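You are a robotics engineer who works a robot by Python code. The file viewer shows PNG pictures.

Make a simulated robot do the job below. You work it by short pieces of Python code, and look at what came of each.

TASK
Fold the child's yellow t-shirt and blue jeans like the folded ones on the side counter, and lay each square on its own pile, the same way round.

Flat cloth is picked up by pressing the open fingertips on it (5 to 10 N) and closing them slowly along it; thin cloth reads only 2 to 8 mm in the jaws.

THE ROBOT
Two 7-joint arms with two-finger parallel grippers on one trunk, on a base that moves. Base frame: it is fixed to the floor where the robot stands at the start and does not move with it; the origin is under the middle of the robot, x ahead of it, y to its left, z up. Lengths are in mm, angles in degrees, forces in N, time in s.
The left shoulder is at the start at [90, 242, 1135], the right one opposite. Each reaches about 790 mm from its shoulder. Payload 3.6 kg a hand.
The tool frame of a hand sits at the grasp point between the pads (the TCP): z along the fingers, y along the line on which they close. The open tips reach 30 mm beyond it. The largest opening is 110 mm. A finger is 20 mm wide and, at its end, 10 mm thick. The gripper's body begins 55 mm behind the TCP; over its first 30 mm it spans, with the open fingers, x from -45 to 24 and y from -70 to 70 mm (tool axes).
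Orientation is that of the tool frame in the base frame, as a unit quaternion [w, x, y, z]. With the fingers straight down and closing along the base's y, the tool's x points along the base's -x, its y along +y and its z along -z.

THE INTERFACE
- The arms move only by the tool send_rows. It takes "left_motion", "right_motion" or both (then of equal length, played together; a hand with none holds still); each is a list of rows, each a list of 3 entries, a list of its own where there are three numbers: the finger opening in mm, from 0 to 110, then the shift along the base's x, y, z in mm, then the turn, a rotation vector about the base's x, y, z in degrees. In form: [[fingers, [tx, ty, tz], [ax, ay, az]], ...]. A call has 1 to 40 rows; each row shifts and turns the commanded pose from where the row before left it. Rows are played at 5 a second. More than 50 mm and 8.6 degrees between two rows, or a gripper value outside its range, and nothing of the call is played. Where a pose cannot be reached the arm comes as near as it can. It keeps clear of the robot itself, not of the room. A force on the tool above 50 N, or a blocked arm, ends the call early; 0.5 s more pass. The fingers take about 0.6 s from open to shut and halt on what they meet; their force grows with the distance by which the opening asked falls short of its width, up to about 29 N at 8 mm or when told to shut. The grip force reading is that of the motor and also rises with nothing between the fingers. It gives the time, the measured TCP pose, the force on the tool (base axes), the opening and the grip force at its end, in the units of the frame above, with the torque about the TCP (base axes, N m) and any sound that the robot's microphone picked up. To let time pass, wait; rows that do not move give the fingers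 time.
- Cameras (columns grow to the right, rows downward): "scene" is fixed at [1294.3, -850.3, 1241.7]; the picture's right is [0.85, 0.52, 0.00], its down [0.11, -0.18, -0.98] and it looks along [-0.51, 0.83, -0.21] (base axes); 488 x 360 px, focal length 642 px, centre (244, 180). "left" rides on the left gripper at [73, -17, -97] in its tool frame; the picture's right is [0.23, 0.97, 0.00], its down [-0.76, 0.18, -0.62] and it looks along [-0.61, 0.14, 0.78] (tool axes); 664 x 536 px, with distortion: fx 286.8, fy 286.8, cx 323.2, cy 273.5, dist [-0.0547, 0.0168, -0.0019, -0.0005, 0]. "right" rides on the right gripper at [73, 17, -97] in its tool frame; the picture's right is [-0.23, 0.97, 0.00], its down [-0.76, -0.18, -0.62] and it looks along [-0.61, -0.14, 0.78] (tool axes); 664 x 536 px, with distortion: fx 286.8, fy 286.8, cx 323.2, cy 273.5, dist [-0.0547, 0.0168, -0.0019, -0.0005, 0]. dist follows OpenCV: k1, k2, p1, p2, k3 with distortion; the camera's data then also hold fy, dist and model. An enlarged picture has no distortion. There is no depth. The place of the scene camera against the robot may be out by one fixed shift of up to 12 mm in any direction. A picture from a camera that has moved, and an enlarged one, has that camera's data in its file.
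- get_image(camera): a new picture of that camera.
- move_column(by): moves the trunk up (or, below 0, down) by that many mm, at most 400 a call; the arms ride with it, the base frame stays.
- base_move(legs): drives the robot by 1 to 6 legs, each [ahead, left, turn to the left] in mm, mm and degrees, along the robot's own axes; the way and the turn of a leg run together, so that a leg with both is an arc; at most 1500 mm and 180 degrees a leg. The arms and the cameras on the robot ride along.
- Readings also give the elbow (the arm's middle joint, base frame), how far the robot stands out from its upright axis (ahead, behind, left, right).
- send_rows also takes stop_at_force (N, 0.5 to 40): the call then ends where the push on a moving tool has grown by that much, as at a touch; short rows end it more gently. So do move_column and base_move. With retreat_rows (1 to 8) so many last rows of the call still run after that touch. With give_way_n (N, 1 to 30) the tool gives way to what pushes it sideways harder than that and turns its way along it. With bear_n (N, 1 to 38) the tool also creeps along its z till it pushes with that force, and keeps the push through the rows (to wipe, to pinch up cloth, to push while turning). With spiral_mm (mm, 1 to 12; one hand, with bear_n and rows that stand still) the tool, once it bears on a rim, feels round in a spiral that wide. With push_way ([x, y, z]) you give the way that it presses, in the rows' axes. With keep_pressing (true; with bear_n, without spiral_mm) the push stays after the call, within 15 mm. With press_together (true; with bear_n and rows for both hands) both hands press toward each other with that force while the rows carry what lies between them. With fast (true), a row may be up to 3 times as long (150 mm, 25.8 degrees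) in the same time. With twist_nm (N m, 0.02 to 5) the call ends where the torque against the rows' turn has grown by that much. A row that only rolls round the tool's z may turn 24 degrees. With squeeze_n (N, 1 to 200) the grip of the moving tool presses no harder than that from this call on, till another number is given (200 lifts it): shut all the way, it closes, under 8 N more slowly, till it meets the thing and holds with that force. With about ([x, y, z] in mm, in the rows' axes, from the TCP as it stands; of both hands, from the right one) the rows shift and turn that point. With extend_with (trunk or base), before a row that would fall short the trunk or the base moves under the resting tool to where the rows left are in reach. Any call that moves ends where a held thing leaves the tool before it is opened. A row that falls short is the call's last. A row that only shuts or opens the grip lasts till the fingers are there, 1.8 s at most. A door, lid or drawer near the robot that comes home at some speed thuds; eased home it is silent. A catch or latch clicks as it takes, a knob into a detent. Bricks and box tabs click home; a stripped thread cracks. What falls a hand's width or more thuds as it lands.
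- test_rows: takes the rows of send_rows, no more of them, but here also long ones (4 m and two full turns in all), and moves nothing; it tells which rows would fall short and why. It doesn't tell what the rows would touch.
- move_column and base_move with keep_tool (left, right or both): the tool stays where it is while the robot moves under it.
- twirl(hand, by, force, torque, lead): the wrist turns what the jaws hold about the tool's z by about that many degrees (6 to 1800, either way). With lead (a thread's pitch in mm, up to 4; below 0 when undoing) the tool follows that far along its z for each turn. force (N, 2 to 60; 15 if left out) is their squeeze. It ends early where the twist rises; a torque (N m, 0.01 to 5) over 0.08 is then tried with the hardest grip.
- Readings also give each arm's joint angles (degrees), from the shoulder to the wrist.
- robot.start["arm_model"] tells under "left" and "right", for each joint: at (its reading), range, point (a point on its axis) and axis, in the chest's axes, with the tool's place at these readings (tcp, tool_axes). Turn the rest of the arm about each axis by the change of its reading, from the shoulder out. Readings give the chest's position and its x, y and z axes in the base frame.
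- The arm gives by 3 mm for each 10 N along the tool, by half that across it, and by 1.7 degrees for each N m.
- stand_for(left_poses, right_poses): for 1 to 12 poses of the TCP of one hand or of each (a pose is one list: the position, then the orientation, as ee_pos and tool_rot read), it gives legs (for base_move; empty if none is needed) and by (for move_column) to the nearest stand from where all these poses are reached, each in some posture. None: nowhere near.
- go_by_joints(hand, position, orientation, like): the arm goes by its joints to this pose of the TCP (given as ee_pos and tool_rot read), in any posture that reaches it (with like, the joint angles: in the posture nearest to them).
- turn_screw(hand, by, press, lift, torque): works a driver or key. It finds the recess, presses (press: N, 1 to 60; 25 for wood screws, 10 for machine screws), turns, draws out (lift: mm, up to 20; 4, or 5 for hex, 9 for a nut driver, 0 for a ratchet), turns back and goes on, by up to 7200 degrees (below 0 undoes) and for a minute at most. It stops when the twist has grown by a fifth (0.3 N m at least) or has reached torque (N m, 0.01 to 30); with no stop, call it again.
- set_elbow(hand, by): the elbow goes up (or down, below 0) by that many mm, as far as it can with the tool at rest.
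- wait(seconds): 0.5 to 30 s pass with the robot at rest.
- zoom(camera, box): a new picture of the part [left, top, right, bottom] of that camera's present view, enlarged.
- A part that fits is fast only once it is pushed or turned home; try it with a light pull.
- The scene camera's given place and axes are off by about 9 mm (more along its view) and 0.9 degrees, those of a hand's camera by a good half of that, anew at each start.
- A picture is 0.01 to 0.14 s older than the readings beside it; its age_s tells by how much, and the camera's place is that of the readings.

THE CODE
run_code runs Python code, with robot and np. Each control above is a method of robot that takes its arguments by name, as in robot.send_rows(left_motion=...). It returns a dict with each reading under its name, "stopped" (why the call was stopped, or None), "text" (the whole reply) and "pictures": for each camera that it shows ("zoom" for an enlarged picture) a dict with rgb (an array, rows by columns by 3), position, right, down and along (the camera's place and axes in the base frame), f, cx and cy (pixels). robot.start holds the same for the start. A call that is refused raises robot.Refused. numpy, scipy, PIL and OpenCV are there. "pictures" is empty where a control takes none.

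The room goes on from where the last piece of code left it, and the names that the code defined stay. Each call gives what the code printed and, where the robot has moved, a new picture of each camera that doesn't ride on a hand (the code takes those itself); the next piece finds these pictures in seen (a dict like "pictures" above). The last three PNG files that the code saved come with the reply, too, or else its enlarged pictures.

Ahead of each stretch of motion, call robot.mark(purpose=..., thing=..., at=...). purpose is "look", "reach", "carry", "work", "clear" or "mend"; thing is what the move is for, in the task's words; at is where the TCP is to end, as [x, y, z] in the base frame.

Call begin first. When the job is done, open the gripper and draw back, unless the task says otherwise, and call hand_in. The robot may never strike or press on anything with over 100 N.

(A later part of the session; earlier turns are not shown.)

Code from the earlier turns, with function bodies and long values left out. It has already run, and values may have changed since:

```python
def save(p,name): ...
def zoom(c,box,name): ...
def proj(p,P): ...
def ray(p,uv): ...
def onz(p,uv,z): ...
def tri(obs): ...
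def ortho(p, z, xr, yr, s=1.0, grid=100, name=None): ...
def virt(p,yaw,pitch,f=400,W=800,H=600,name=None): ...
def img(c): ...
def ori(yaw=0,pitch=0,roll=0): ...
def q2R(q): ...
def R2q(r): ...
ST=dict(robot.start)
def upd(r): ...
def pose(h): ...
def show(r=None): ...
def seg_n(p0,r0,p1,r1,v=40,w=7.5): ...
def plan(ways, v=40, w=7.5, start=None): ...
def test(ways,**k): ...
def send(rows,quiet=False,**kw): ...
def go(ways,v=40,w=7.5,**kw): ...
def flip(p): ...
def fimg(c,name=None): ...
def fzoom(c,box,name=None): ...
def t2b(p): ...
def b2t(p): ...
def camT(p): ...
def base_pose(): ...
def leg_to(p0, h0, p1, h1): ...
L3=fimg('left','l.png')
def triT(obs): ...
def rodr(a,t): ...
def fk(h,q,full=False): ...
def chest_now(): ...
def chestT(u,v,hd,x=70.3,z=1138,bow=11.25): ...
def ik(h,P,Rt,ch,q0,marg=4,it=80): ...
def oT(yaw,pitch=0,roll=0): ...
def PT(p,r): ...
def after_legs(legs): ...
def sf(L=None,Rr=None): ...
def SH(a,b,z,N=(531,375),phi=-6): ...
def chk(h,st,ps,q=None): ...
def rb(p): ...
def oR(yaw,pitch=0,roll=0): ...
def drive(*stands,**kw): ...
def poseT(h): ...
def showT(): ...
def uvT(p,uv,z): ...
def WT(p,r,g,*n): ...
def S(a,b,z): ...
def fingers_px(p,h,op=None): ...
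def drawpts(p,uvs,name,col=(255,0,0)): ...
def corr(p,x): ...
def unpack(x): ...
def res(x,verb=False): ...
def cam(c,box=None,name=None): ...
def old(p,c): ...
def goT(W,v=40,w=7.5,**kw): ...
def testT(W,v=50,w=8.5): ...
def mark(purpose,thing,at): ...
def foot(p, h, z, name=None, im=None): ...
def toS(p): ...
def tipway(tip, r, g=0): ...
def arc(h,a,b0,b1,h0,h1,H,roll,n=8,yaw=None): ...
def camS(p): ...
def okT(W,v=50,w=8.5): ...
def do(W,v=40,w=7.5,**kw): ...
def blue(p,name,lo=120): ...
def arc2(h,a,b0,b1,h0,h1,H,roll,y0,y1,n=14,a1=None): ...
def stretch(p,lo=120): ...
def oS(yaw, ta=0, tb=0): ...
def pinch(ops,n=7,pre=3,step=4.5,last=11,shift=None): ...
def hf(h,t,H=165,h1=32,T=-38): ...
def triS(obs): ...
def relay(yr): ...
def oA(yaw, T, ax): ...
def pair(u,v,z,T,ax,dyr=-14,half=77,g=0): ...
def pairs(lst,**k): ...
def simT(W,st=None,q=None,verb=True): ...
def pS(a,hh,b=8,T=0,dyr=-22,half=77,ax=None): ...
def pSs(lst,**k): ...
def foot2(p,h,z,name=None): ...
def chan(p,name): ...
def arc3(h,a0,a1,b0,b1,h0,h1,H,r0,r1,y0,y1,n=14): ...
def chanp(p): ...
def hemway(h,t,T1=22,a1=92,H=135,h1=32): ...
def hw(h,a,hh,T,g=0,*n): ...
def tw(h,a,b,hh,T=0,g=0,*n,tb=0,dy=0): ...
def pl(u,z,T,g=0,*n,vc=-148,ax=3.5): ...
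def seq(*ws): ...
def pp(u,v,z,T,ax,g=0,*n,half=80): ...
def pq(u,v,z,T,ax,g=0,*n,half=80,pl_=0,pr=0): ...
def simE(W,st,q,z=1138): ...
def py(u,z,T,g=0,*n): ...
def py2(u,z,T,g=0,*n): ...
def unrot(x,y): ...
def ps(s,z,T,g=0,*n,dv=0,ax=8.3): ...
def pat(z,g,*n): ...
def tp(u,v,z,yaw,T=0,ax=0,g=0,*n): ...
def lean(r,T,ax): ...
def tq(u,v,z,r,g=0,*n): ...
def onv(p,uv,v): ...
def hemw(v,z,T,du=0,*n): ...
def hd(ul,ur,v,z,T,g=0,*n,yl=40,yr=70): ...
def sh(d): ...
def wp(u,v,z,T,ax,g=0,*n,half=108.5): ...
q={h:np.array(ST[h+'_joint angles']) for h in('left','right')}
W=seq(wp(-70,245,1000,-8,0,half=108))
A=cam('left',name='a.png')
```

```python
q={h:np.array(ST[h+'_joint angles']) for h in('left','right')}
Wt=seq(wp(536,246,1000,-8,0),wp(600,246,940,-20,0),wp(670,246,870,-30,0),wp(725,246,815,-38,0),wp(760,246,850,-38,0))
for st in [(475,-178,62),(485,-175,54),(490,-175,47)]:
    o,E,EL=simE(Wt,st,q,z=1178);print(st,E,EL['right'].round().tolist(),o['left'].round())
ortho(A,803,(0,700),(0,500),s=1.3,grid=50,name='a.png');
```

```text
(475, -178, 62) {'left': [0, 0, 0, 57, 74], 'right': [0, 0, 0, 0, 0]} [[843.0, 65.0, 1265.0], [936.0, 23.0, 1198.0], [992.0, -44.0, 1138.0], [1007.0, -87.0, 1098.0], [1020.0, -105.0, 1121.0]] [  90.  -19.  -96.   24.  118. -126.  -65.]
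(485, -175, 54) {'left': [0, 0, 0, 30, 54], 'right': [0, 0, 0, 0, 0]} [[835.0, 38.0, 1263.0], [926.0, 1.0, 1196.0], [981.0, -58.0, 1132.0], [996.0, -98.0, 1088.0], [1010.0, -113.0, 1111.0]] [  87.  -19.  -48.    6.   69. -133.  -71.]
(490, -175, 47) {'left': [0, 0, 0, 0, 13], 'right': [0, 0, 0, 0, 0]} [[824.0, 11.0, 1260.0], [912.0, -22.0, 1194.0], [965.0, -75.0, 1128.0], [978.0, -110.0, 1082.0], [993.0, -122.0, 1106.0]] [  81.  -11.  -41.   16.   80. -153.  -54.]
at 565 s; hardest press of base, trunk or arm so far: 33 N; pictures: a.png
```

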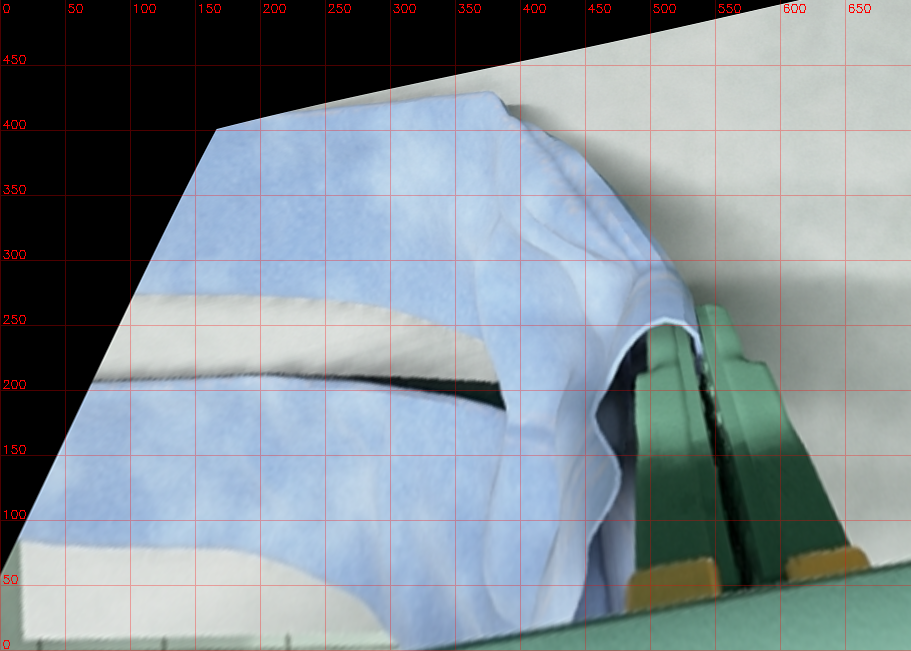

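```python
Wt=seq(wp(536,246,1000,-8,0),wp(600,246,945,-15,0),wp(670,246,875,-22,0),wp(722,246,818,-26,0),wp(742,246,860,-24,0))
st=(487,-170,51)
o,E,EL=simE(Wt,st,q,z=1178);print(st,E,EL['right'].round().tolist(),o['left'].round())
drive(st,keep_tool='both')
W=seq(wp(600,246,945,-15,0,half=107.5),wp(670,246,875,-22,0,half=107.5),wp(718,246,826,-26,0,half=107.5))
do(W,v=30)
A=cam('left',name='a.png');B=cam('right',name='b.png');ortho(A,803,(0,800),(0,500),s=1.2,grid=50,name='c.png');
```

```text
(487, -170, 51) {'left': [0, 0, 0, 0, 0], 'right': [0, 0, 0, 0, 0]} [[832.0, 31.0, 1262.0], [907.0, 3.0, 1214.0], [964.0, -44.0, 1157.0], [984.0, -76.0, 1119.0], [994.0, -85.0, 1150.0]] [  89.    4.  -88.   46.  127. -134.  -49.]
t 571.9 stopped None
left [ 541.   355.  1032.5] z [-0.14  0.01 -0.99] yaw -89.8 F [-0.6 -0.9 -0.5] op 2.1 gf 22.8 J [ 103   56  -87  112  141 -130  -38] elb [ 280.  348. 1194.]
right [ 541.4  139.3 1029.3] z [-0.13 -0.   -0.99] yaw -89.9 F [-1.   0.9 -1.1] op 3.1 gf 29.6 J [116 -13 -95 100 -96  85  46] elb [ 826.   19. 1266.]
base [ 487. -166.] 51.0 trunk [-294.0, 469.0] chest [ 521. -125. 1181.] out [520.0, 320.0, 550.0, 300.0]
>> ['hardest press of base, trunk or arm so far: 33 N', 'stops so far: 1']
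t 574.4 stopped None
left [730.9 354.  855.6] z [-0.44  0.   -0.9 ] yaw -90.2 F [-0.5  0.2 -0.5] op 2.1 gf 22.6 J [  84    3  -92   41  123 -128  -56] elb [ 546.  269. 1096.]
right [730.8 138.  852.6] z [-0.44  0.   -0.9 ] yaw -89.9 F [-1.3  0.3 -0.2] op 3.1 gf 29.2 J [  90   20 -107   98  -96   65   14] elb [ 974.  -84. 1123.]
base [ 487. -166.] 51.0 trunk [-294.0, 469.0] chest [ 522. -125. 1181.] out [660.0, 320.0, 300.0, 390.0]
>> ['hardest press of base, trunk or arm so far: 33 N', 'stops so far: 1']
at 575 s; hardest press of base, trunk or arm so far: 33 N; pictures: scene, a.png, b.png, c.png
```

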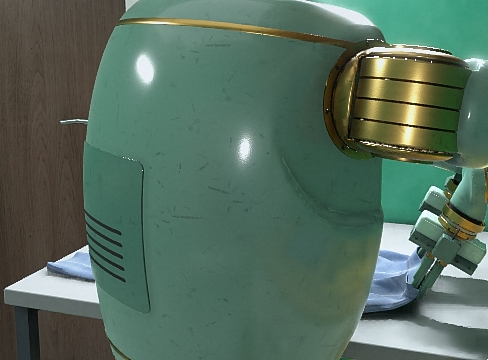

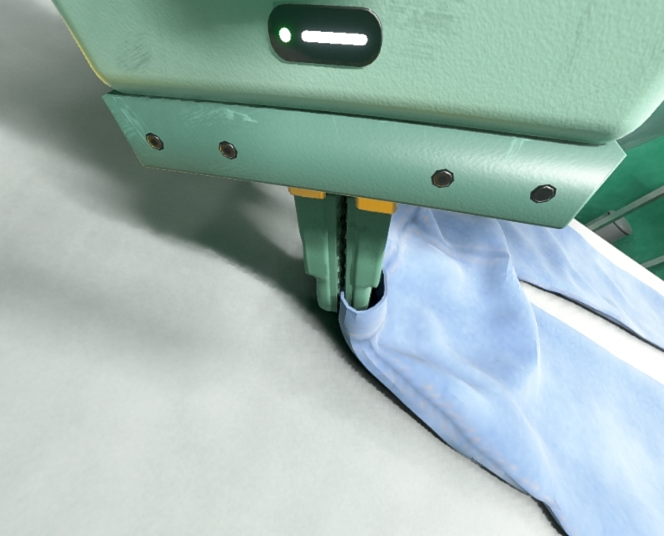

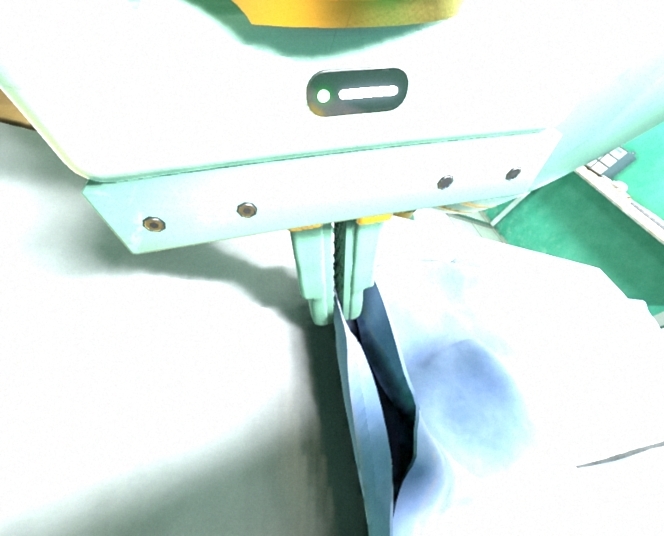

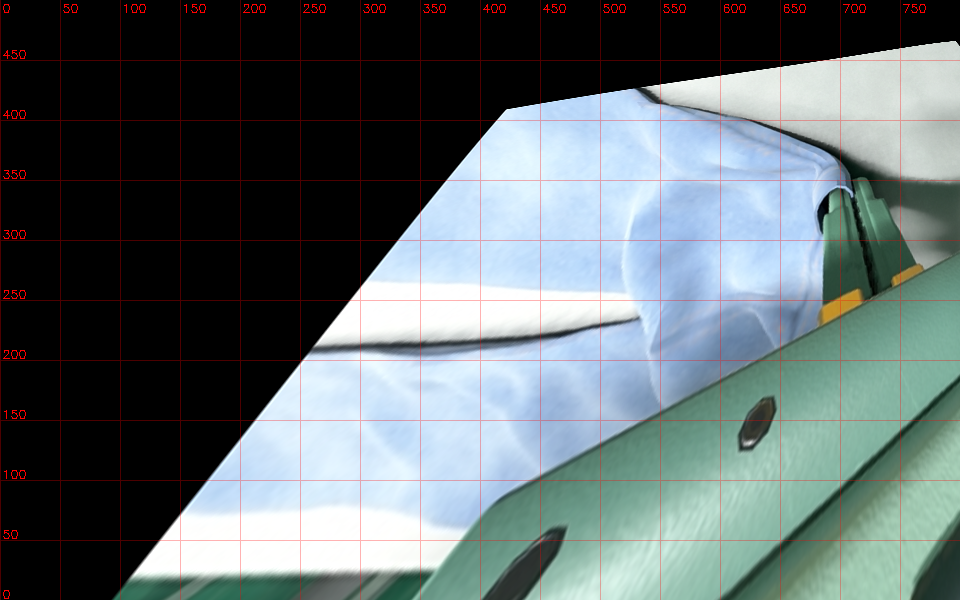

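```python
W=seq(wp(728,246,814,-30,0,0,2,half=107.5),wp(730,246,816,-30,0,18,2,half=107),wp(748,246,826,-28,0,18,2,half=104),wp(758,246,862,-20,0,18,2,half=104),
      {'left':tq(640,340,1040,oT(-90),30),'right':tq(680,130,1030,oT(-90),30)})
simT(W)
mark('clear',"blue jeans",W['left'][-1][0])
do(W,v=35)
A=cam('left',name='a.png');B=cam('right',name='b.png');ortho(A,803,(100,850),(0,520),s=1.2,grid=50,name='c.png');
```

```text
left [743. 354. 843.] err 3.1 [  82.  -13.  -93.   11.  117. -125.  -72.] elb [ 600.  202. 1090.]
left [745. 353. 845.] err 3.7 [  82.  -13.  -93.   11.  117. -125.  -72.] elb [ 601.  202. 1091.]
left [762. 350. 855.] err 7.2 [  82.  -16.  -74.    7.   98. -125.  -74.] elb [ 598.  208. 1095.]
left [768. 350. 893.] err 11.4 [  85.  -18.    2.    6.   28. -127.  -78.] elb [ 607.  209. 1134.]
left [ 640.  340. 1070.] err 131.9 [ 109.   -7.  143.    6.  -73. -160.  -67.] elb [ 559.  269. 1208.]
right [743. 138. 840.] err 0.0 [  87.   22. -106.   94.  -92.   65.    5.] elb [ 976.  -94. 1108.]
right [745. 139. 842.] err 0.0 [  87.   22. -106.   94.  -91.   65.    5.] elb [ 977.  -95. 1109.]
right [762. 142. 852.] err 0.0 [  89.   23. -106.   94.  -91.   67.    4.] elb [ 981.  -96. 1121.]
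right [768. 142. 890.] err 0.1 [  97.   22. -108.   99.  -96.   70.   12.] elb [ 982.  -89. 1162.]
right [ 680.  130. 1060.] err 0.0 [ 124.    6. -100.  108.  -95.   91.   31.] elb [ 905.  -43. 1307.]
TEST: left hand would fall short: row 2, 6 (row 2: the arm is stretched; short by 4.0 mm and 1.0 degrees; another posture of the arm reaches the last pose; with extend_with the robot looks for a place from which the rows are in reach)
Traceback (most recent call last):
  File "code214", line 5, in <module>
    do(W,v=35)
    ~~^^^^^^^^
  File "code32", line 10, in do
    if not okT(W): raise SystemExit('not in reach')
                   ^^^^^^^^^^^^^^^^^^^^^^^^^^^^^^^^
SystemExit: not in reach
at 575 s; hardest press of base, trunk or arm so far: 33 N; pictures: scene
```

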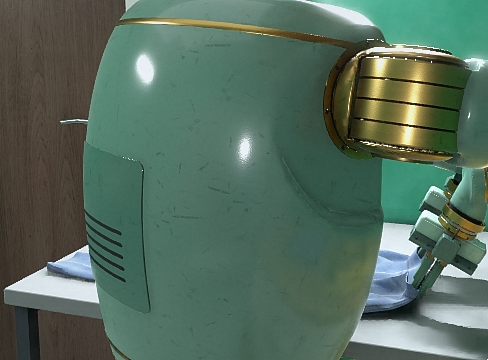

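```python
W=seq(wp(724,246,814,-24,0,0,2,half=107.5),wp(726,246,816,-22,0,18,2,half=107),wp(746,246,826,-14,0,18,2,half=104),wp(752,246,862,-8,0,18,2,half=104),
      {'left':tq(620,340,1030,oT(-90),30),'right':tq(690,125,975,oT(-90),30)})
simT(W)
do(W,v=35)
A=cam('left',name='a.png');B=cam('right',name='b.png');ortho(A,803,(100,850),(0,520),s=1.2,grid=50,name='c.png');
```

```text
left [736. 354. 844.] err 0.0 [  83.    2.  -91.   39.  119. -124.  -59.] elb [ 548.  265. 1090.]
left [737. 353. 847.] err 0.0 [  83.    4.  -91.   44.  119. -123.  -58.] elb [ 539.  273. 1091.]
left [753. 350. 858.] err 0.1 [  84.    9.  -88.   52.  115. -116.  -58.] elb [ 522.  288. 1096.]
left [756. 350. 895.] err 0.1 [  86.   14.  -86.   63.  116. -114.  -55.] elb [ 498.  308. 1113.]
left [ 620.  340. 1060.] err 0.0 [ 104.   46.  -83.  105.  139. -123.  -39.] elb [ 335.  354. 1202.]
right [736. 138. 841.] err 0.3 [  90.   20. -109.   97.  -97.   65.   14.] elb [ 970.  -81. 1121.]
right [737. 139. 844.] err 0.2 [  91.   19. -110.   97.  -99.   65.   16.] elb [ 969.  -77. 1127.]
right [753. 142. 855.] err 0.0 [  96.   17. -112.   99. -104.   68.   21.] elb [ 965.  -67. 1153.]
right [756. 142. 892.] err 0.1 [ 103.   15. -113.  103. -105.   73.   25.] elb [ 960.  -59. 1188.]
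right [ 690.  125. 1005.] err 0.0 [ 118.    7. -104.  111. -101.   86.   35.] elb [ 917.  -37. 1274.]
t 578.4 stopped None
left [ 619.4  339.9 1059.9] z [-0.  0. -1.] yaw -89.9 F [-0.5  0.1  0.3] op 28.3 gf 0.1 J [ 104   46  -84  105  139 -123  -39] elb [ 335.  354. 1203.]
right [ 689.9  124.2 1005.5] z [-0. -0. -1.] yaw -90.1 F [-0.5 -0.3 -0.1] op 31.1 gf 0.0 J [ 118    7 -104  111 -101   87   35] elb [ 918.  -37. 1272.]
base [ 487. -166.] 51.0 trunk [-294.0, 469.0] chest [ 522. -125. 1181.] out [550.0, 320.0, 510.0, 320.0]
>> ['hardest press of base, trunk or arm so far: 33 N', 'stops so far: 1']
at 578 s; hardest press of base, trunk or arm so far: 33 N; pictures: scene, a.png, b.png, c.png
```

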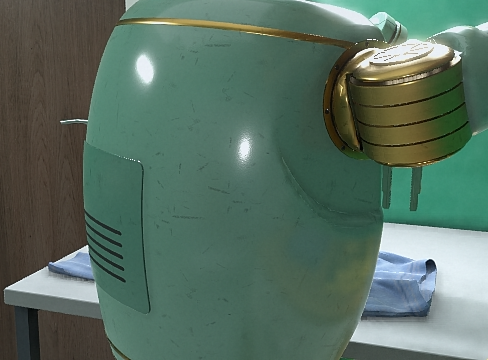

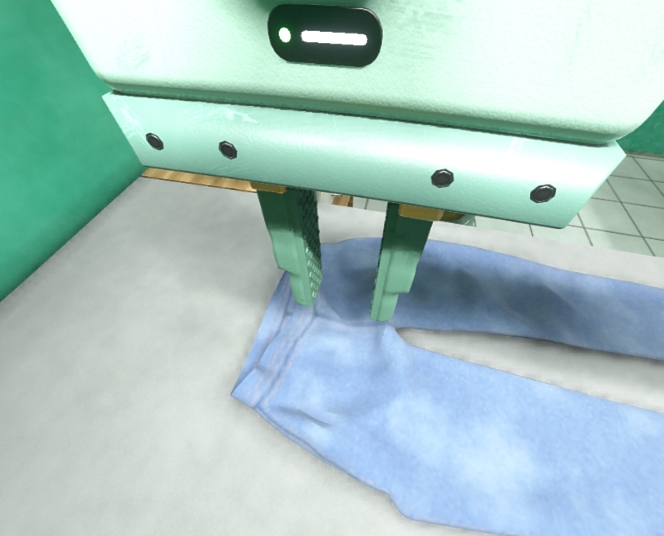

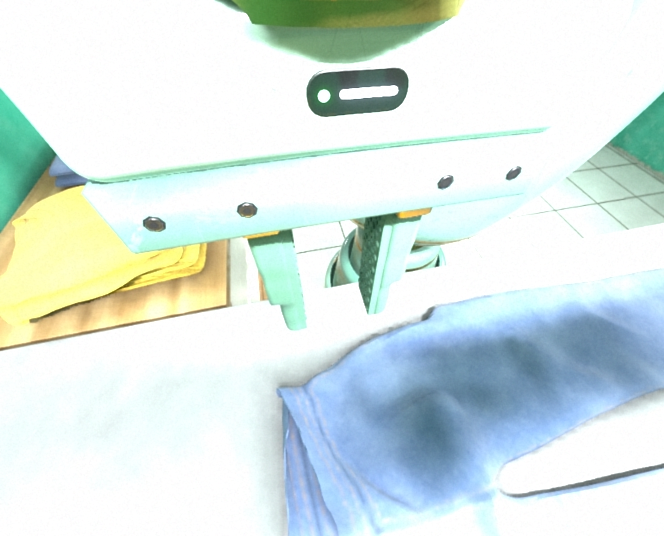

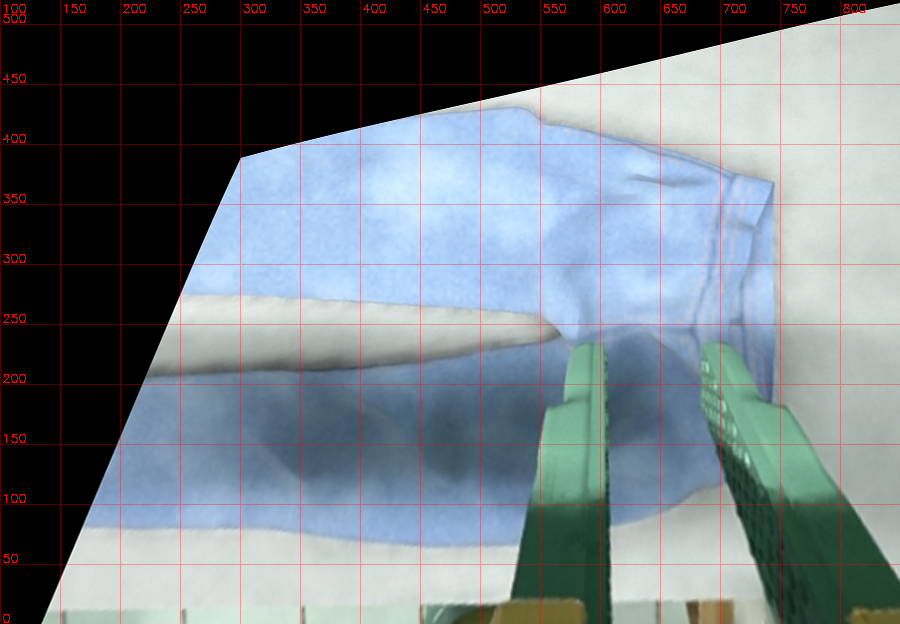

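```python
K2,K2R=A,B
A2=cam('left',box=[210,240,450,536],name='a.png');B2=cam('right',box=[250,290,560,536],name='b.png')
L3T=old(L3,'left');ortho(L3T,835,(860,1160),(-620,-280),s=2.2,grid=50,name='c.png');print(L3T['position'])
```

```text
[ 748.85715575 -275.91699803 1153.45777386]
at 578 s; hardest press of base, trunk or arm so far: 33 N; pictures: a.png, b.png, c.png
```

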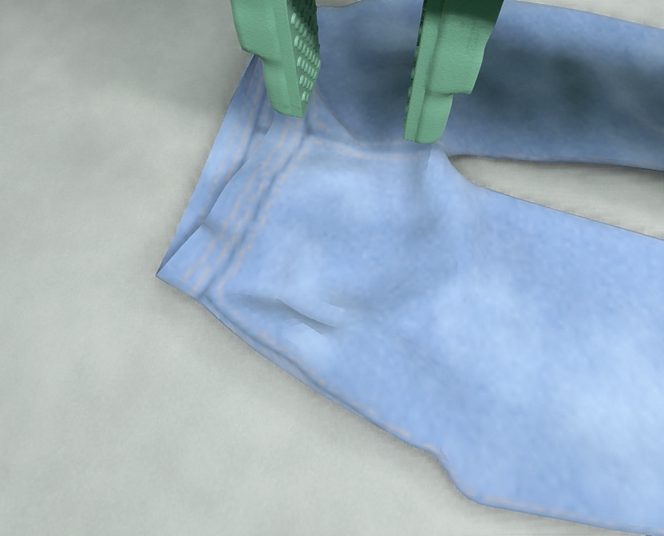

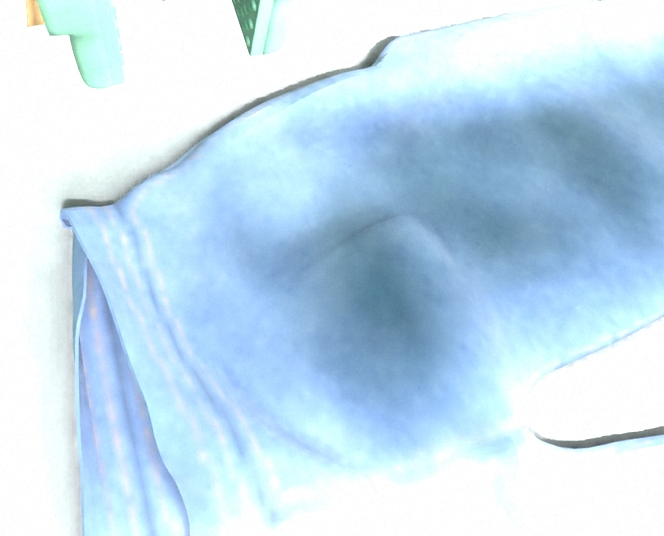

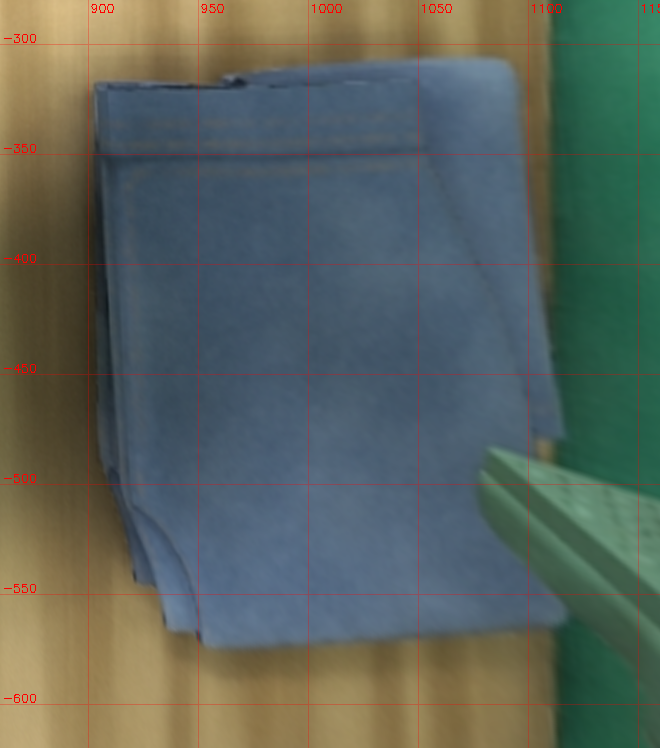

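```python
B2=cam('right',box=[255,365,355,485],name='a.png');A2=cam('left',box=[215,320,315,430],name='b.png');Z1=cam('scene',box=[370,245,450,325],name='c.png')
print(onz(B,np.array([280.,388]),805),onz(A,np.array([231.,394]),805))
```

```text
[745.21448333 108.87306752 805.        ] [742.68838331 367.71361532 805.        ]
at 578 s; hardest press of base, trunk or arm so far: 33 N; pictures: a.png, b.png, c.png
```

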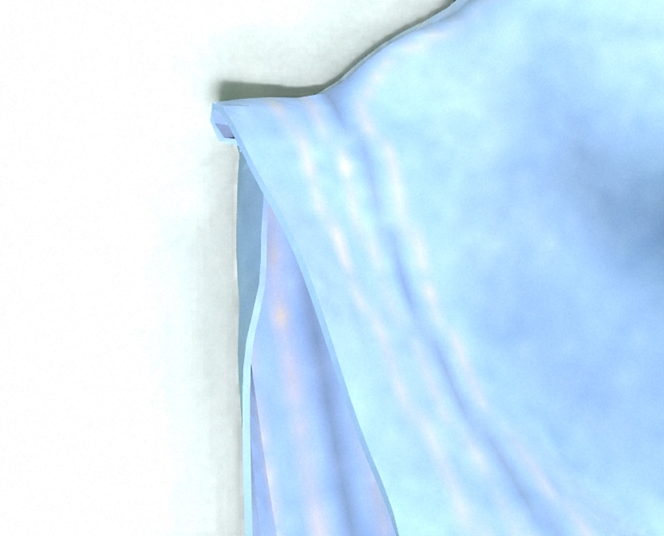

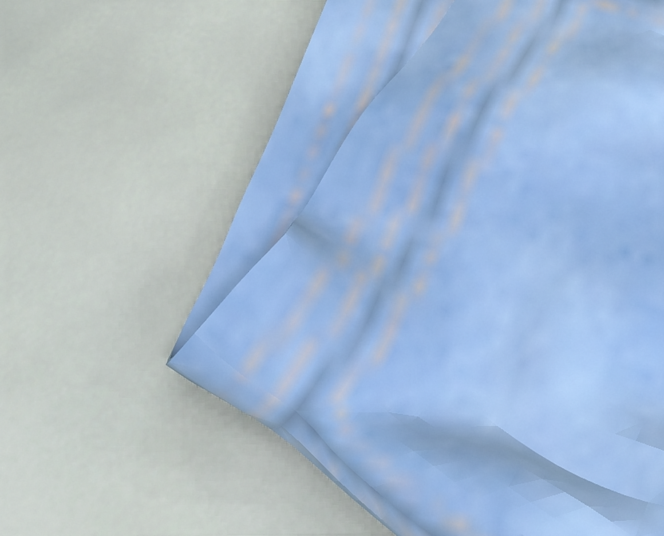

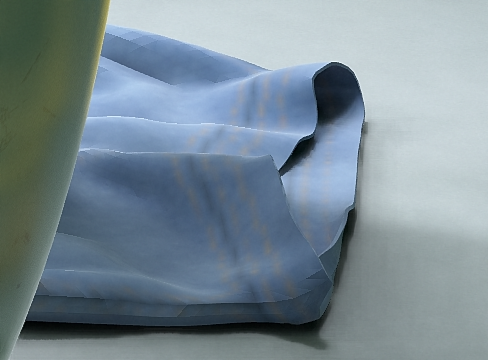

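```python
ro=oT(-90)
W={'left':[tq(700,345,880,ro,44),tq(706,348,830,ro,44,2),tq(708,354,805,ro,44,3),tq(708,354,805,ro,44,1),tq(706,354,850,ro,44,2),tq(640,330,1010,oT(-70),36)]}
mark('work',"blue jeans",W['left'][2][0])
do(W,v=40)
A=cam('left',name='a.png');Z1=cam('scene',box=[370,245,450,325],name='c.png')
```

```text
t 582.5 stopped None
left [ 640.3  329.6 1039.9] z [ 0.  0. -1.] yaw -70.0 F [0.3 0.  0.2] op 37.4 gf 0.0 J [ 103   43  -86  104  134 -118  -20] elb [ 353.  354. 1197.]
right [ 690.1  124.4 1005.5] z [-0. -0. -1.] yaw -90.1 F [-0.3  0.1 -0.2] op 31.1 gf 0.1 J [ 118    7 -104  111 -101   87   35] elb [ 918.  -37. 1272.]
base [ 487. -166.] 51.0 trunk [-294.0, 469.0] chest [ 522. -126. 1181.] out [540.0, 320.0, 500.0, 320.0]
>> ['hardest press of base, trunk or arm so far: 33 N', 'stops so far: 1']
at 582 s; hardest press of base, trunk or arm so far: 33 N; pictures: scene, a.png, c.png
```

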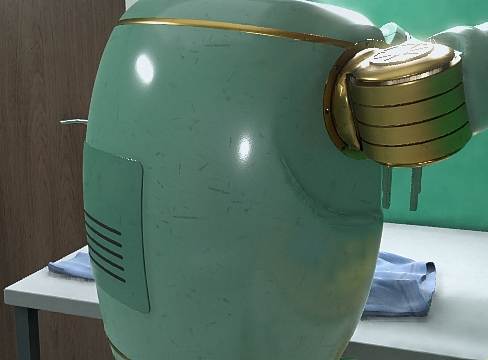

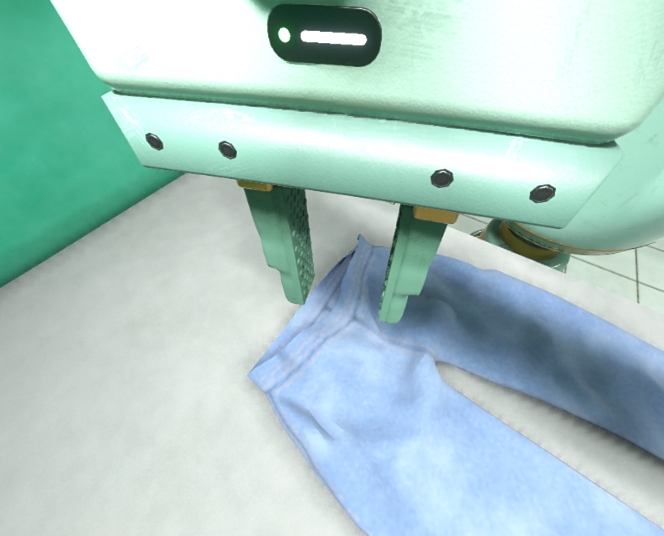

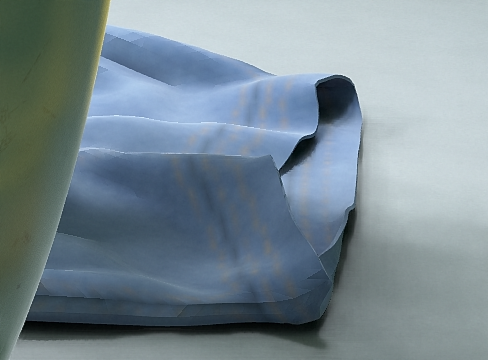

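```python
mark('reach',"blue jeans",[60,90,835])
drive((385,-195,90))
A=cam('left');ortho(A,803,(-30,500),(0,520),s=1.5,grid=50,name='a.png');K3=A
W={'left':[tq(120,170,1000,oT(0),34)],'right':[tq(700,125,930,oT(0),34)]}
simT(W)
do(W)
A=cam('left',name='b.png');ortho(A,803,(-30,500),(0,520),s=1.5,grid=50,name='c.png');B=cam('right')
```

```text
t 584.8 stopped None
left [ 190.8  286.7 1039.5] z [ 0.  0. -1.] yaw -31.1 F [ 0.2 -0.   0.3] op 37.4 gf 0.0 J [ 103   43  -86  104  134 -118  -20] elb [ -48.  124. 1197.]
right [ 358.5  158.4 1005.7] z [-0. -0. -1.] yaw -51.0 F [-0.1 -0.2  0.1] op 31.1 gf 0.0 J [ 118    7 -104  111 -101   87   35] elb [ 637.  176. 1272.]
base [ 388. -199.] 90.2 trunk [-294.0, 469.0] chest [ 386. -141. 1180.] out [540.0, 300.0, 500.0, 320.0]
>> ['hardest press of base, trunk or arm so far: 33 N', 'stops so far: 1']
left [ 120.  170. 1030.] err 0.0 [ 109.   66.  -92.  132.  135. -113.   13.] elb [-130.   26. 1203.]
right [700. 125. 960.] err 1.6 [ 140.   77. -141.  140. -120.   91.  -58.] elb [ 927.  -40. 1219.]
t 587.4 stopped None
left [ 119.8  169.1 1029.5] z [ 0.  0. -1.] yaw -0.1 F [ 0.2 -0.5  0. ] op 34.3 gf 0.0 J [ 109   66  -92  132  135 -113   13] elb [-132.   25. 1203.]
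right [700.2 124.1 959.7] z [-0. -0. -1.] yaw -0.2 F [-0.3  0.2  0.1] op 34.3 gf 0.0 J [ 124   80 -124  140 -124   97  -60] elb [ 930.  -45. 1197.]
base [ 388. -199.] 90.2 trunk [-294.0, 469.0] chest [ 385. -142. 1181.] out [420.0, 300.0, 580.0, 610.0]
>> ['hardest press of base, trunk or arm so far: 33 N', 'stops so far: 1']
at 587 s; hardest press of base, trunk or arm so far: 33 N; pictures: scene, a.png, b.png, c.png
```

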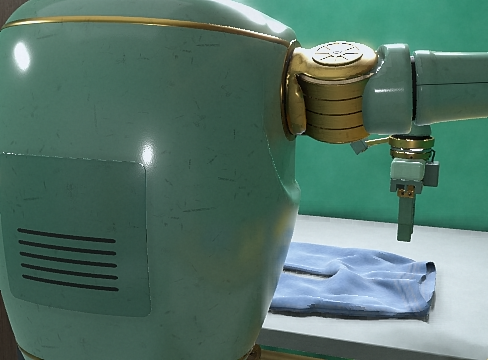

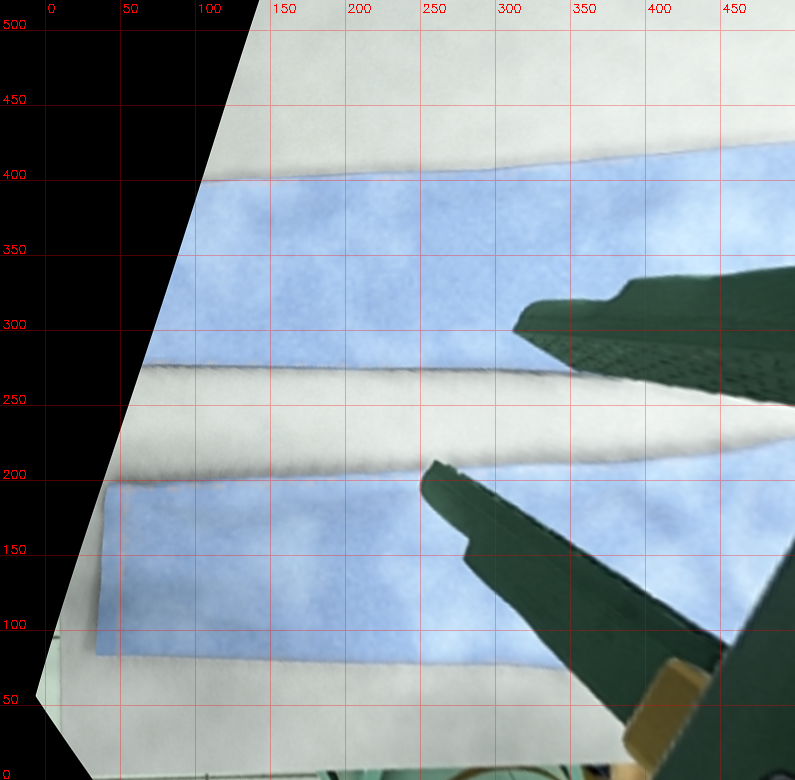

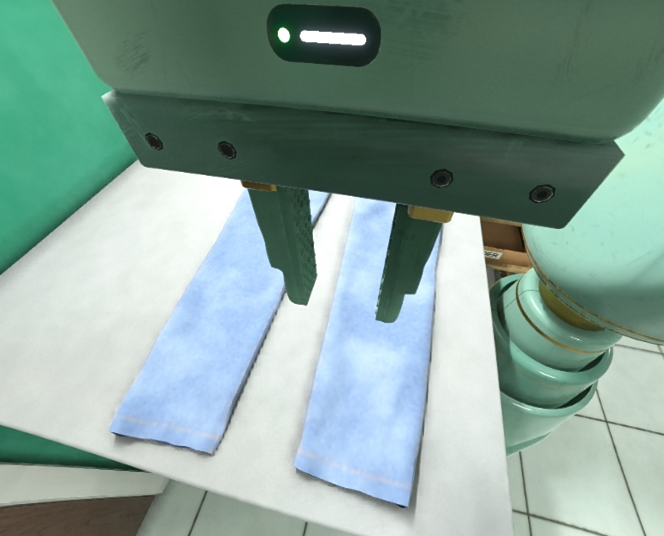

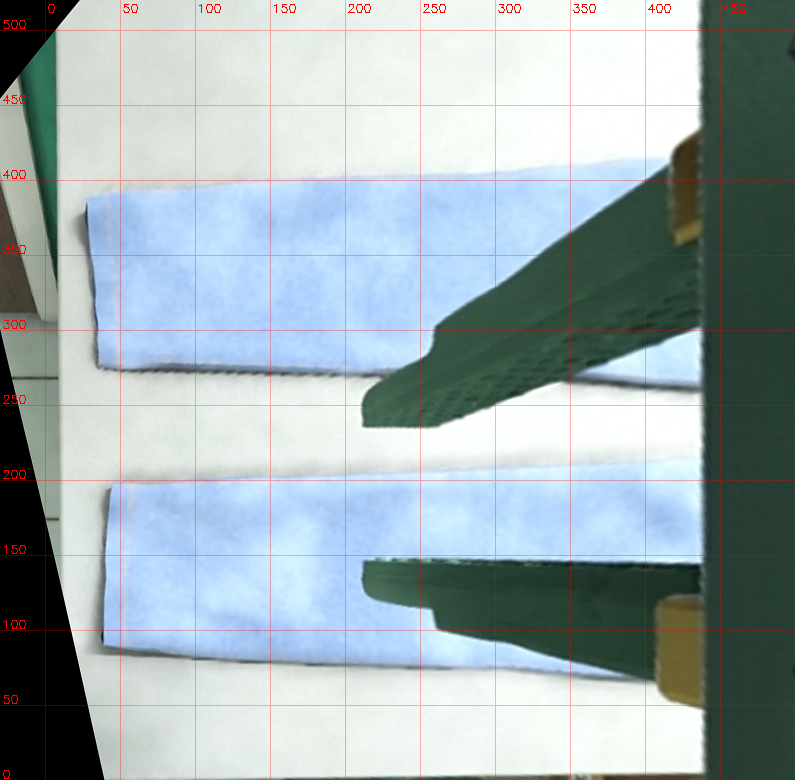

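```python
K4=A
q={h:np.array(ST[h+'_joint angles']) for h in('left','right')}
def fw(vl,vr,zl,zr,T,g=0,*n,ul=58,ur=728): return {'left':tq(ul,vl,zl,oA(0,T,90),g,*n),'right':tq(ur,vr,zr,oA(0,T,90),g,*n)}
o,E,EL=simE(seq(fw(95,122,803,800,0),fw(130,150,890,870,15),fw(215,220,945,915,0)),(388,-199,90.2),q,z=1178);print(E,o,EL['right'].round().tolist())
for v in (-199,-170,-150):
    o2,E,EL=simE(seq(fw(270,270,945,915,-5),fw(345,335,890,870,-15),fw(378,368,820,820,-20),fw(400,390,830,830,-15)),(388,v,90.2),o,z=1178);print(v,E,o2['left'].round(),o2['right'].round())
sf([PT(*fw(470,470,820,820,-20)['left'][:2])],[PT(*fw(470,470,820,820,-20)['right'][:2])])
W=seq(fw(95,122,850,850,0,32))
do(W)
A=cam('left');foot(A,'left',803,'a.png');B=cam('right');foot(B,'right',803,'b.png')
```

```text
{'left': [0, 34, 0], 'right': [0, 14, 0]} {'left': array([  93.70826956,   72.85096292,  -83.34676118,  123.1895996 ,
        123.69539276, -110.59252116,   -4.17013365]), 'right': array([ 121.60518824,   71.63218237, -121.41364841,  121.30251102,
       -117.89401385,   91.3040043 ,  -68.88404771])} [[931.0, -25.0, 1164.0], [941.0, -78.0, 1164.0], [917.0, 12.0, 1203.0]]
-199 {'left': [0, 0, 0, 0], 'right': [0, 0, 0, 0]} [  86.   25.  -84.   35.  123. -115.  -42.] [  99.   28. -121.   43.  -94.   98. -110.]
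-170 {'left': [0, 0, 0, 0], 'right': [0, 0, 0, 0]} [  85.   35.  -84.   54.  124. -114.  -33.] [ 101.   35. -121.   59.  -96.   94. -100.]
-150 {'left': [0, 0, 0, 0], 'right': [0, 0, 0, 0]} [  84.   39.  -85.   63.  124. -114.  -29.] [ 103.   39. -121.   67.  -97.   92.  -96.]
legs: None by: None None
t 588.9 stopped None
left [ 57.6  94.7 880.2] z [-0.  0. -1.] yaw -0.2 F [ 0.1 -0.1  0.2] op 31.1 gf 0.0 J [  83   85 -100  141   94  -89   -5] elb [-165.  -70. 1156.]
right [727.2 122.5 880.1] z [ 0.  0. -1.] yaw 0.1 F [-0.2 -0.1  0. ] op 31.1 gf 0.1 J [ 108   82 -125  135 -133   85  -59] elb [ 933.  -55. 1171.]
base [ 388. -199.] 90.2 trunk [-294.0, 469.0] chest [ 385. -142. 1180.] out [380.0, 300.0, 620.0, 620.0]
>> ['hardest press of base, trunk or arm so far: 33 N', 'stops so far: 1']
at 589 s; hardest press of base, trunk or arm so far: 33 N; pictures: scene, a.png, b.png
```

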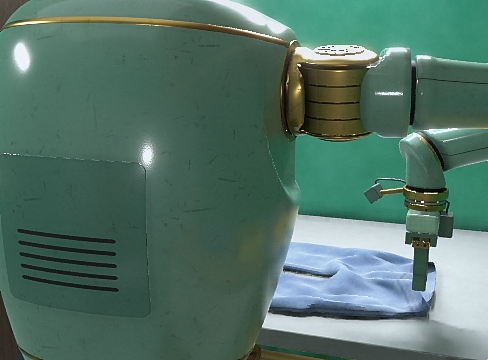

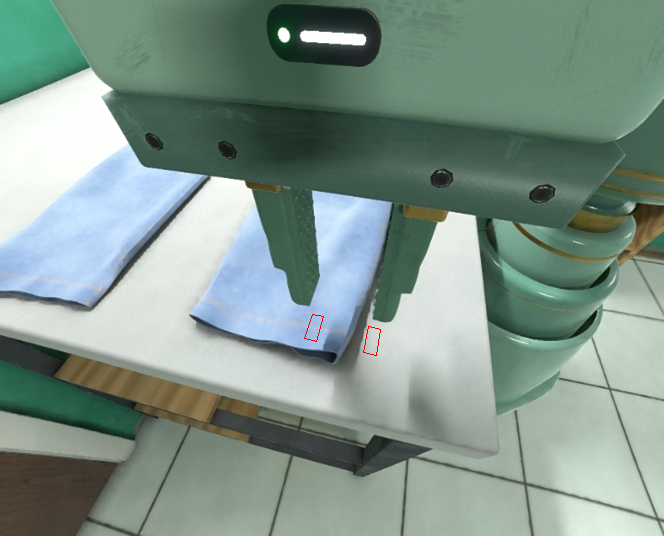

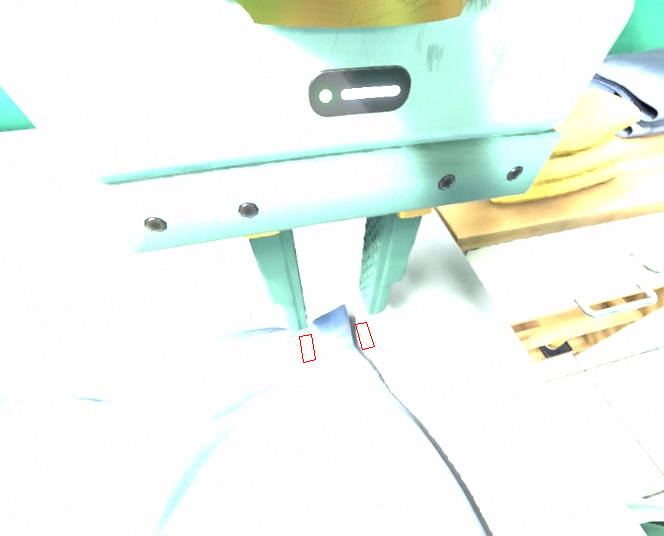

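```python
W=seq(fw(101,124,808,805,0,33,3))
do(W)
pinch({'left':33,'right':33},n=6)
A=cam('left',name='a.png');B=cam('right',name='b.png');Z1=cam('scene',box=[360,240,460,330],name='c.png')
```

```text
t 590.1 stopped None
left [ 58.3 101.4 838. ] z [ 0. -0. -1.] yaw 0.3 F [-0.  -0.1  0.4] op 31.1 gf 0.1 J [  77   80 -103  135   86  -82   -6] elb [-160.  -53. 1142.]
right [727.3 123.8 835.5] z [-0.  0. -1.] yaw 0.2 F [-1.2  0.3  1.1] op 31.1 gf 0.1 J [ 100   78 -126  130 -135   75  -54] elb [ 927.  -35. 1163.]
base [ 388. -199.] 90.2 trunk [-294.0, 469.0] chest [ 385. -142. 1180.] out [380.0, 300.0, 610.0, 610.0]
>> ['hardest press of base, trunk or arm so far: 33 N', 'stops so far: 1']
t 593.0 [('left', 11.2, [-0.2, 1.2, 6.5]), ('right', 11.2, [-1.2, 1.0, 7.1])]
t 594.0 stopped None
left [ 58.  102.1 832.9] z [ 0.01 -0.   -1.  ] yaw 0.1 F [-0.5  0.7  6.8] op 3.8 gf 29.1 J [  76   80 -103  135   85  -81   -6] elb [-159.  -51. 1140.]
right [727.3 124.7 832.2] z [-0.    0.01 -1.  ] yaw 0.2 F [-2.1  3.5  8. ] op 6.3 gf 16.7 J [ 100   78 -126  130 -136   74  -53] elb [ 927.  -34. 1161.]
base [ 388. -199.] 90.2 trunk [-294.0, 469.0] chest [ 385. -142. 1180.] out [380.0, 300.0, 610.0, 610.0]
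>> ['hardest press of base, trunk or arm so far: 33 N', 'stops so far: 1']
at 594 s; hardest press of base, trunk or arm so far: 33 N; pictures: scene, a.png, b.png, c.png
```

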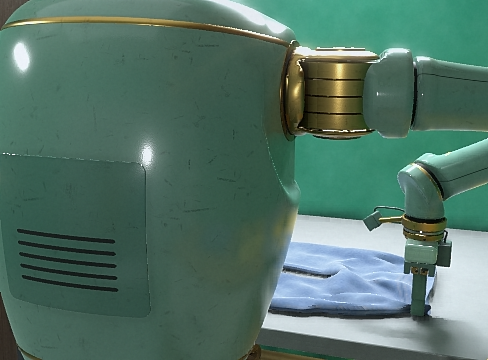

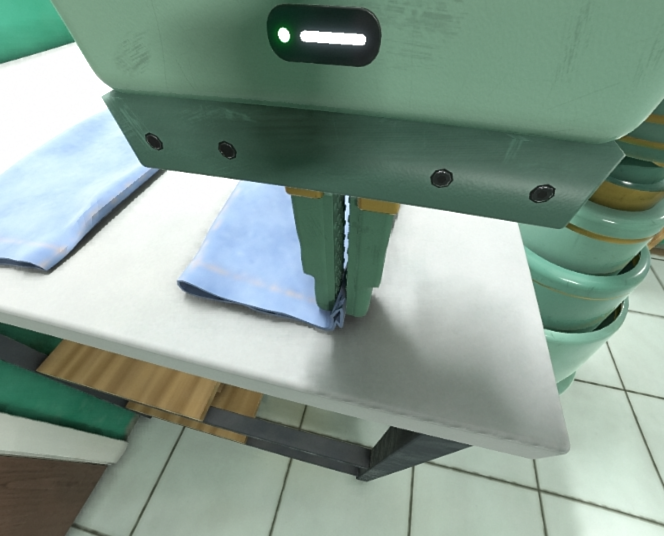

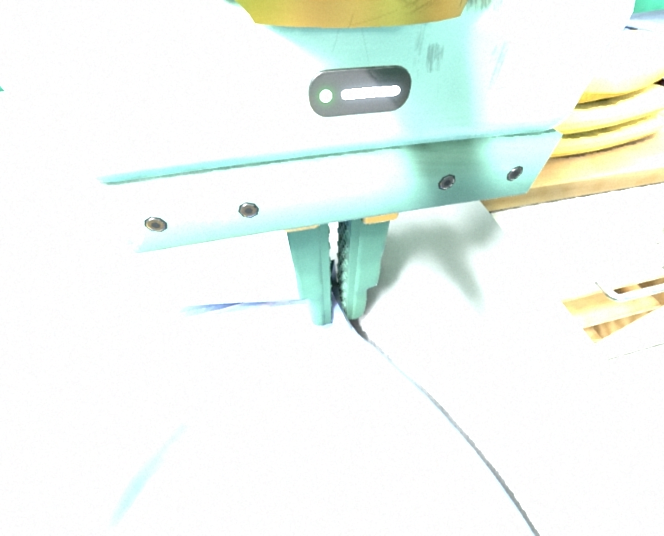

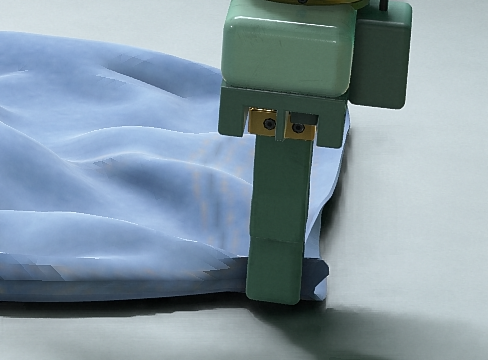

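```python
def fa(th,T,rw=115,rh=130,*n):
    c,s=np.cos(np.radians(th)),np.sin(np.radians(th))
    return fw(238-rh*c,242-rw*c,806+rh*s,804+rw*s,T,0,*n,ul=59,ur=726.5)
W=seq(fa(12,-2,118,135),fa(35,-2,116,132),fa(60,0),fa(85,-3),fa(105,-8))
mark('work',"blue jeans",fw(360,346,822,822,-25)['left'][0])
do(W,v=25)
A=cam('left',name='a.png');B=cam('right',name='b.png');Z1=cam('scene',box=[260,170,460,330],name='c.png')
```

```text
t 597.1 stopped None
left [ 59.3 275.1 959. ] z [-0.   -0.14 -0.99] yaw -0.0 F [ 1.5 -0.  -0.4] op 3.8 gf 29.1 J [  95   58  -91   99  130 -113  -12] elb [-107.   64. 1166.]
right [726.3 274.9 942.4] z [ 0.   -0.15 -0.99] yaw -0.4 F [-2.  -0.5 -0.7] op 4.5 gf 28.6 J [ 111   57 -116   98 -110   97  -82] elb [ 876.   67. 1207.]
base [ 388. -199.] 90.2 trunk [-294.0, 469.0] chest [ 385. -142. 1182.] out [550.0, 300.0, 560.0, 560.0]
>> ['hardest press of base, trunk or arm so far: 33 N', 'stops so far: 1']
at 597 s; hardest press of base, trunk or arm so far: 33 N; pictures: scene, a.png, b.png, c.png
```

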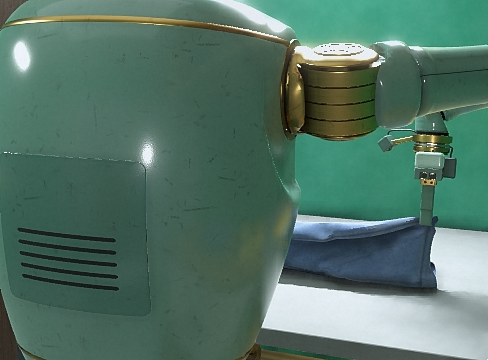

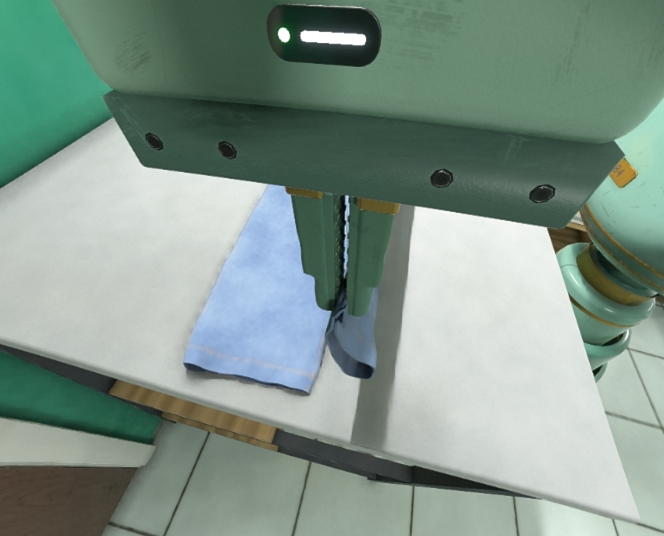

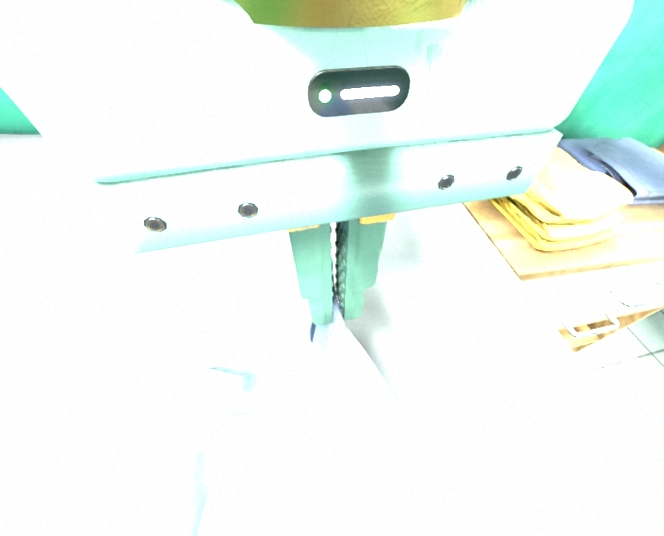

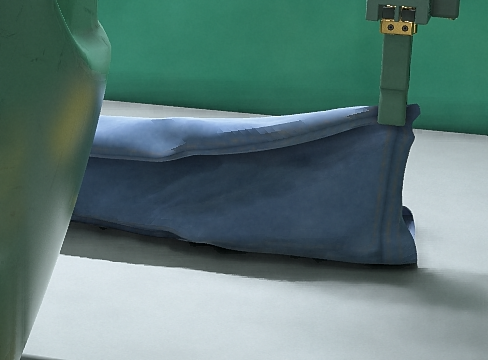

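```python
def fb(vl,vr,zl,zr,T,g=0,*n): return fw(vl,vr,zl,zr,T,g,*n,ul=59,ur=726.5)
W=seq(fb(290,292,902,903,-12),fb(312,314,878,884,-17),fb(338,336,852,858,-22),fb(358,348,824,832,-26))
do(W,v=22)
A=cam('left',name='a.png');B=cam('right',name='b.png');Z1=cam('scene',box=[260,200,460,330],name='c.png')
```

```text
t 601.1 stopped None
left [ 58.8 370.4 852.3] z [ 0.   -0.44 -0.9 ] yaw 0.2 F [-0.3  0.3  0. ] op 3.8 gf 28.5 J [  84   14  -89   13  134 -127  -46] elb [  94.  177. 1097.]
right [727.8 361.7 858.8] z [-0.   -0.44 -0.9 ] yaw 0.2 F [-0.5 -0.5  0. ] op 4.5 gf 29.1 J [  92   23 -122   31  -98  115 -124] elb [ 723.  172. 1127.]
base [ 388. -199.] 90.2 trunk [-294.0, 469.0] chest [ 385. -141. 1180.] out [710.0, 300.0, 420.0, 420.0]
>> ['hardest press of base, trunk or arm so far: 33 N', 'stops so far: 1']
at 601 s; hardest press of base, trunk or arm so far: 33 N; pictures: scene, a.png, b.png, c.png
```

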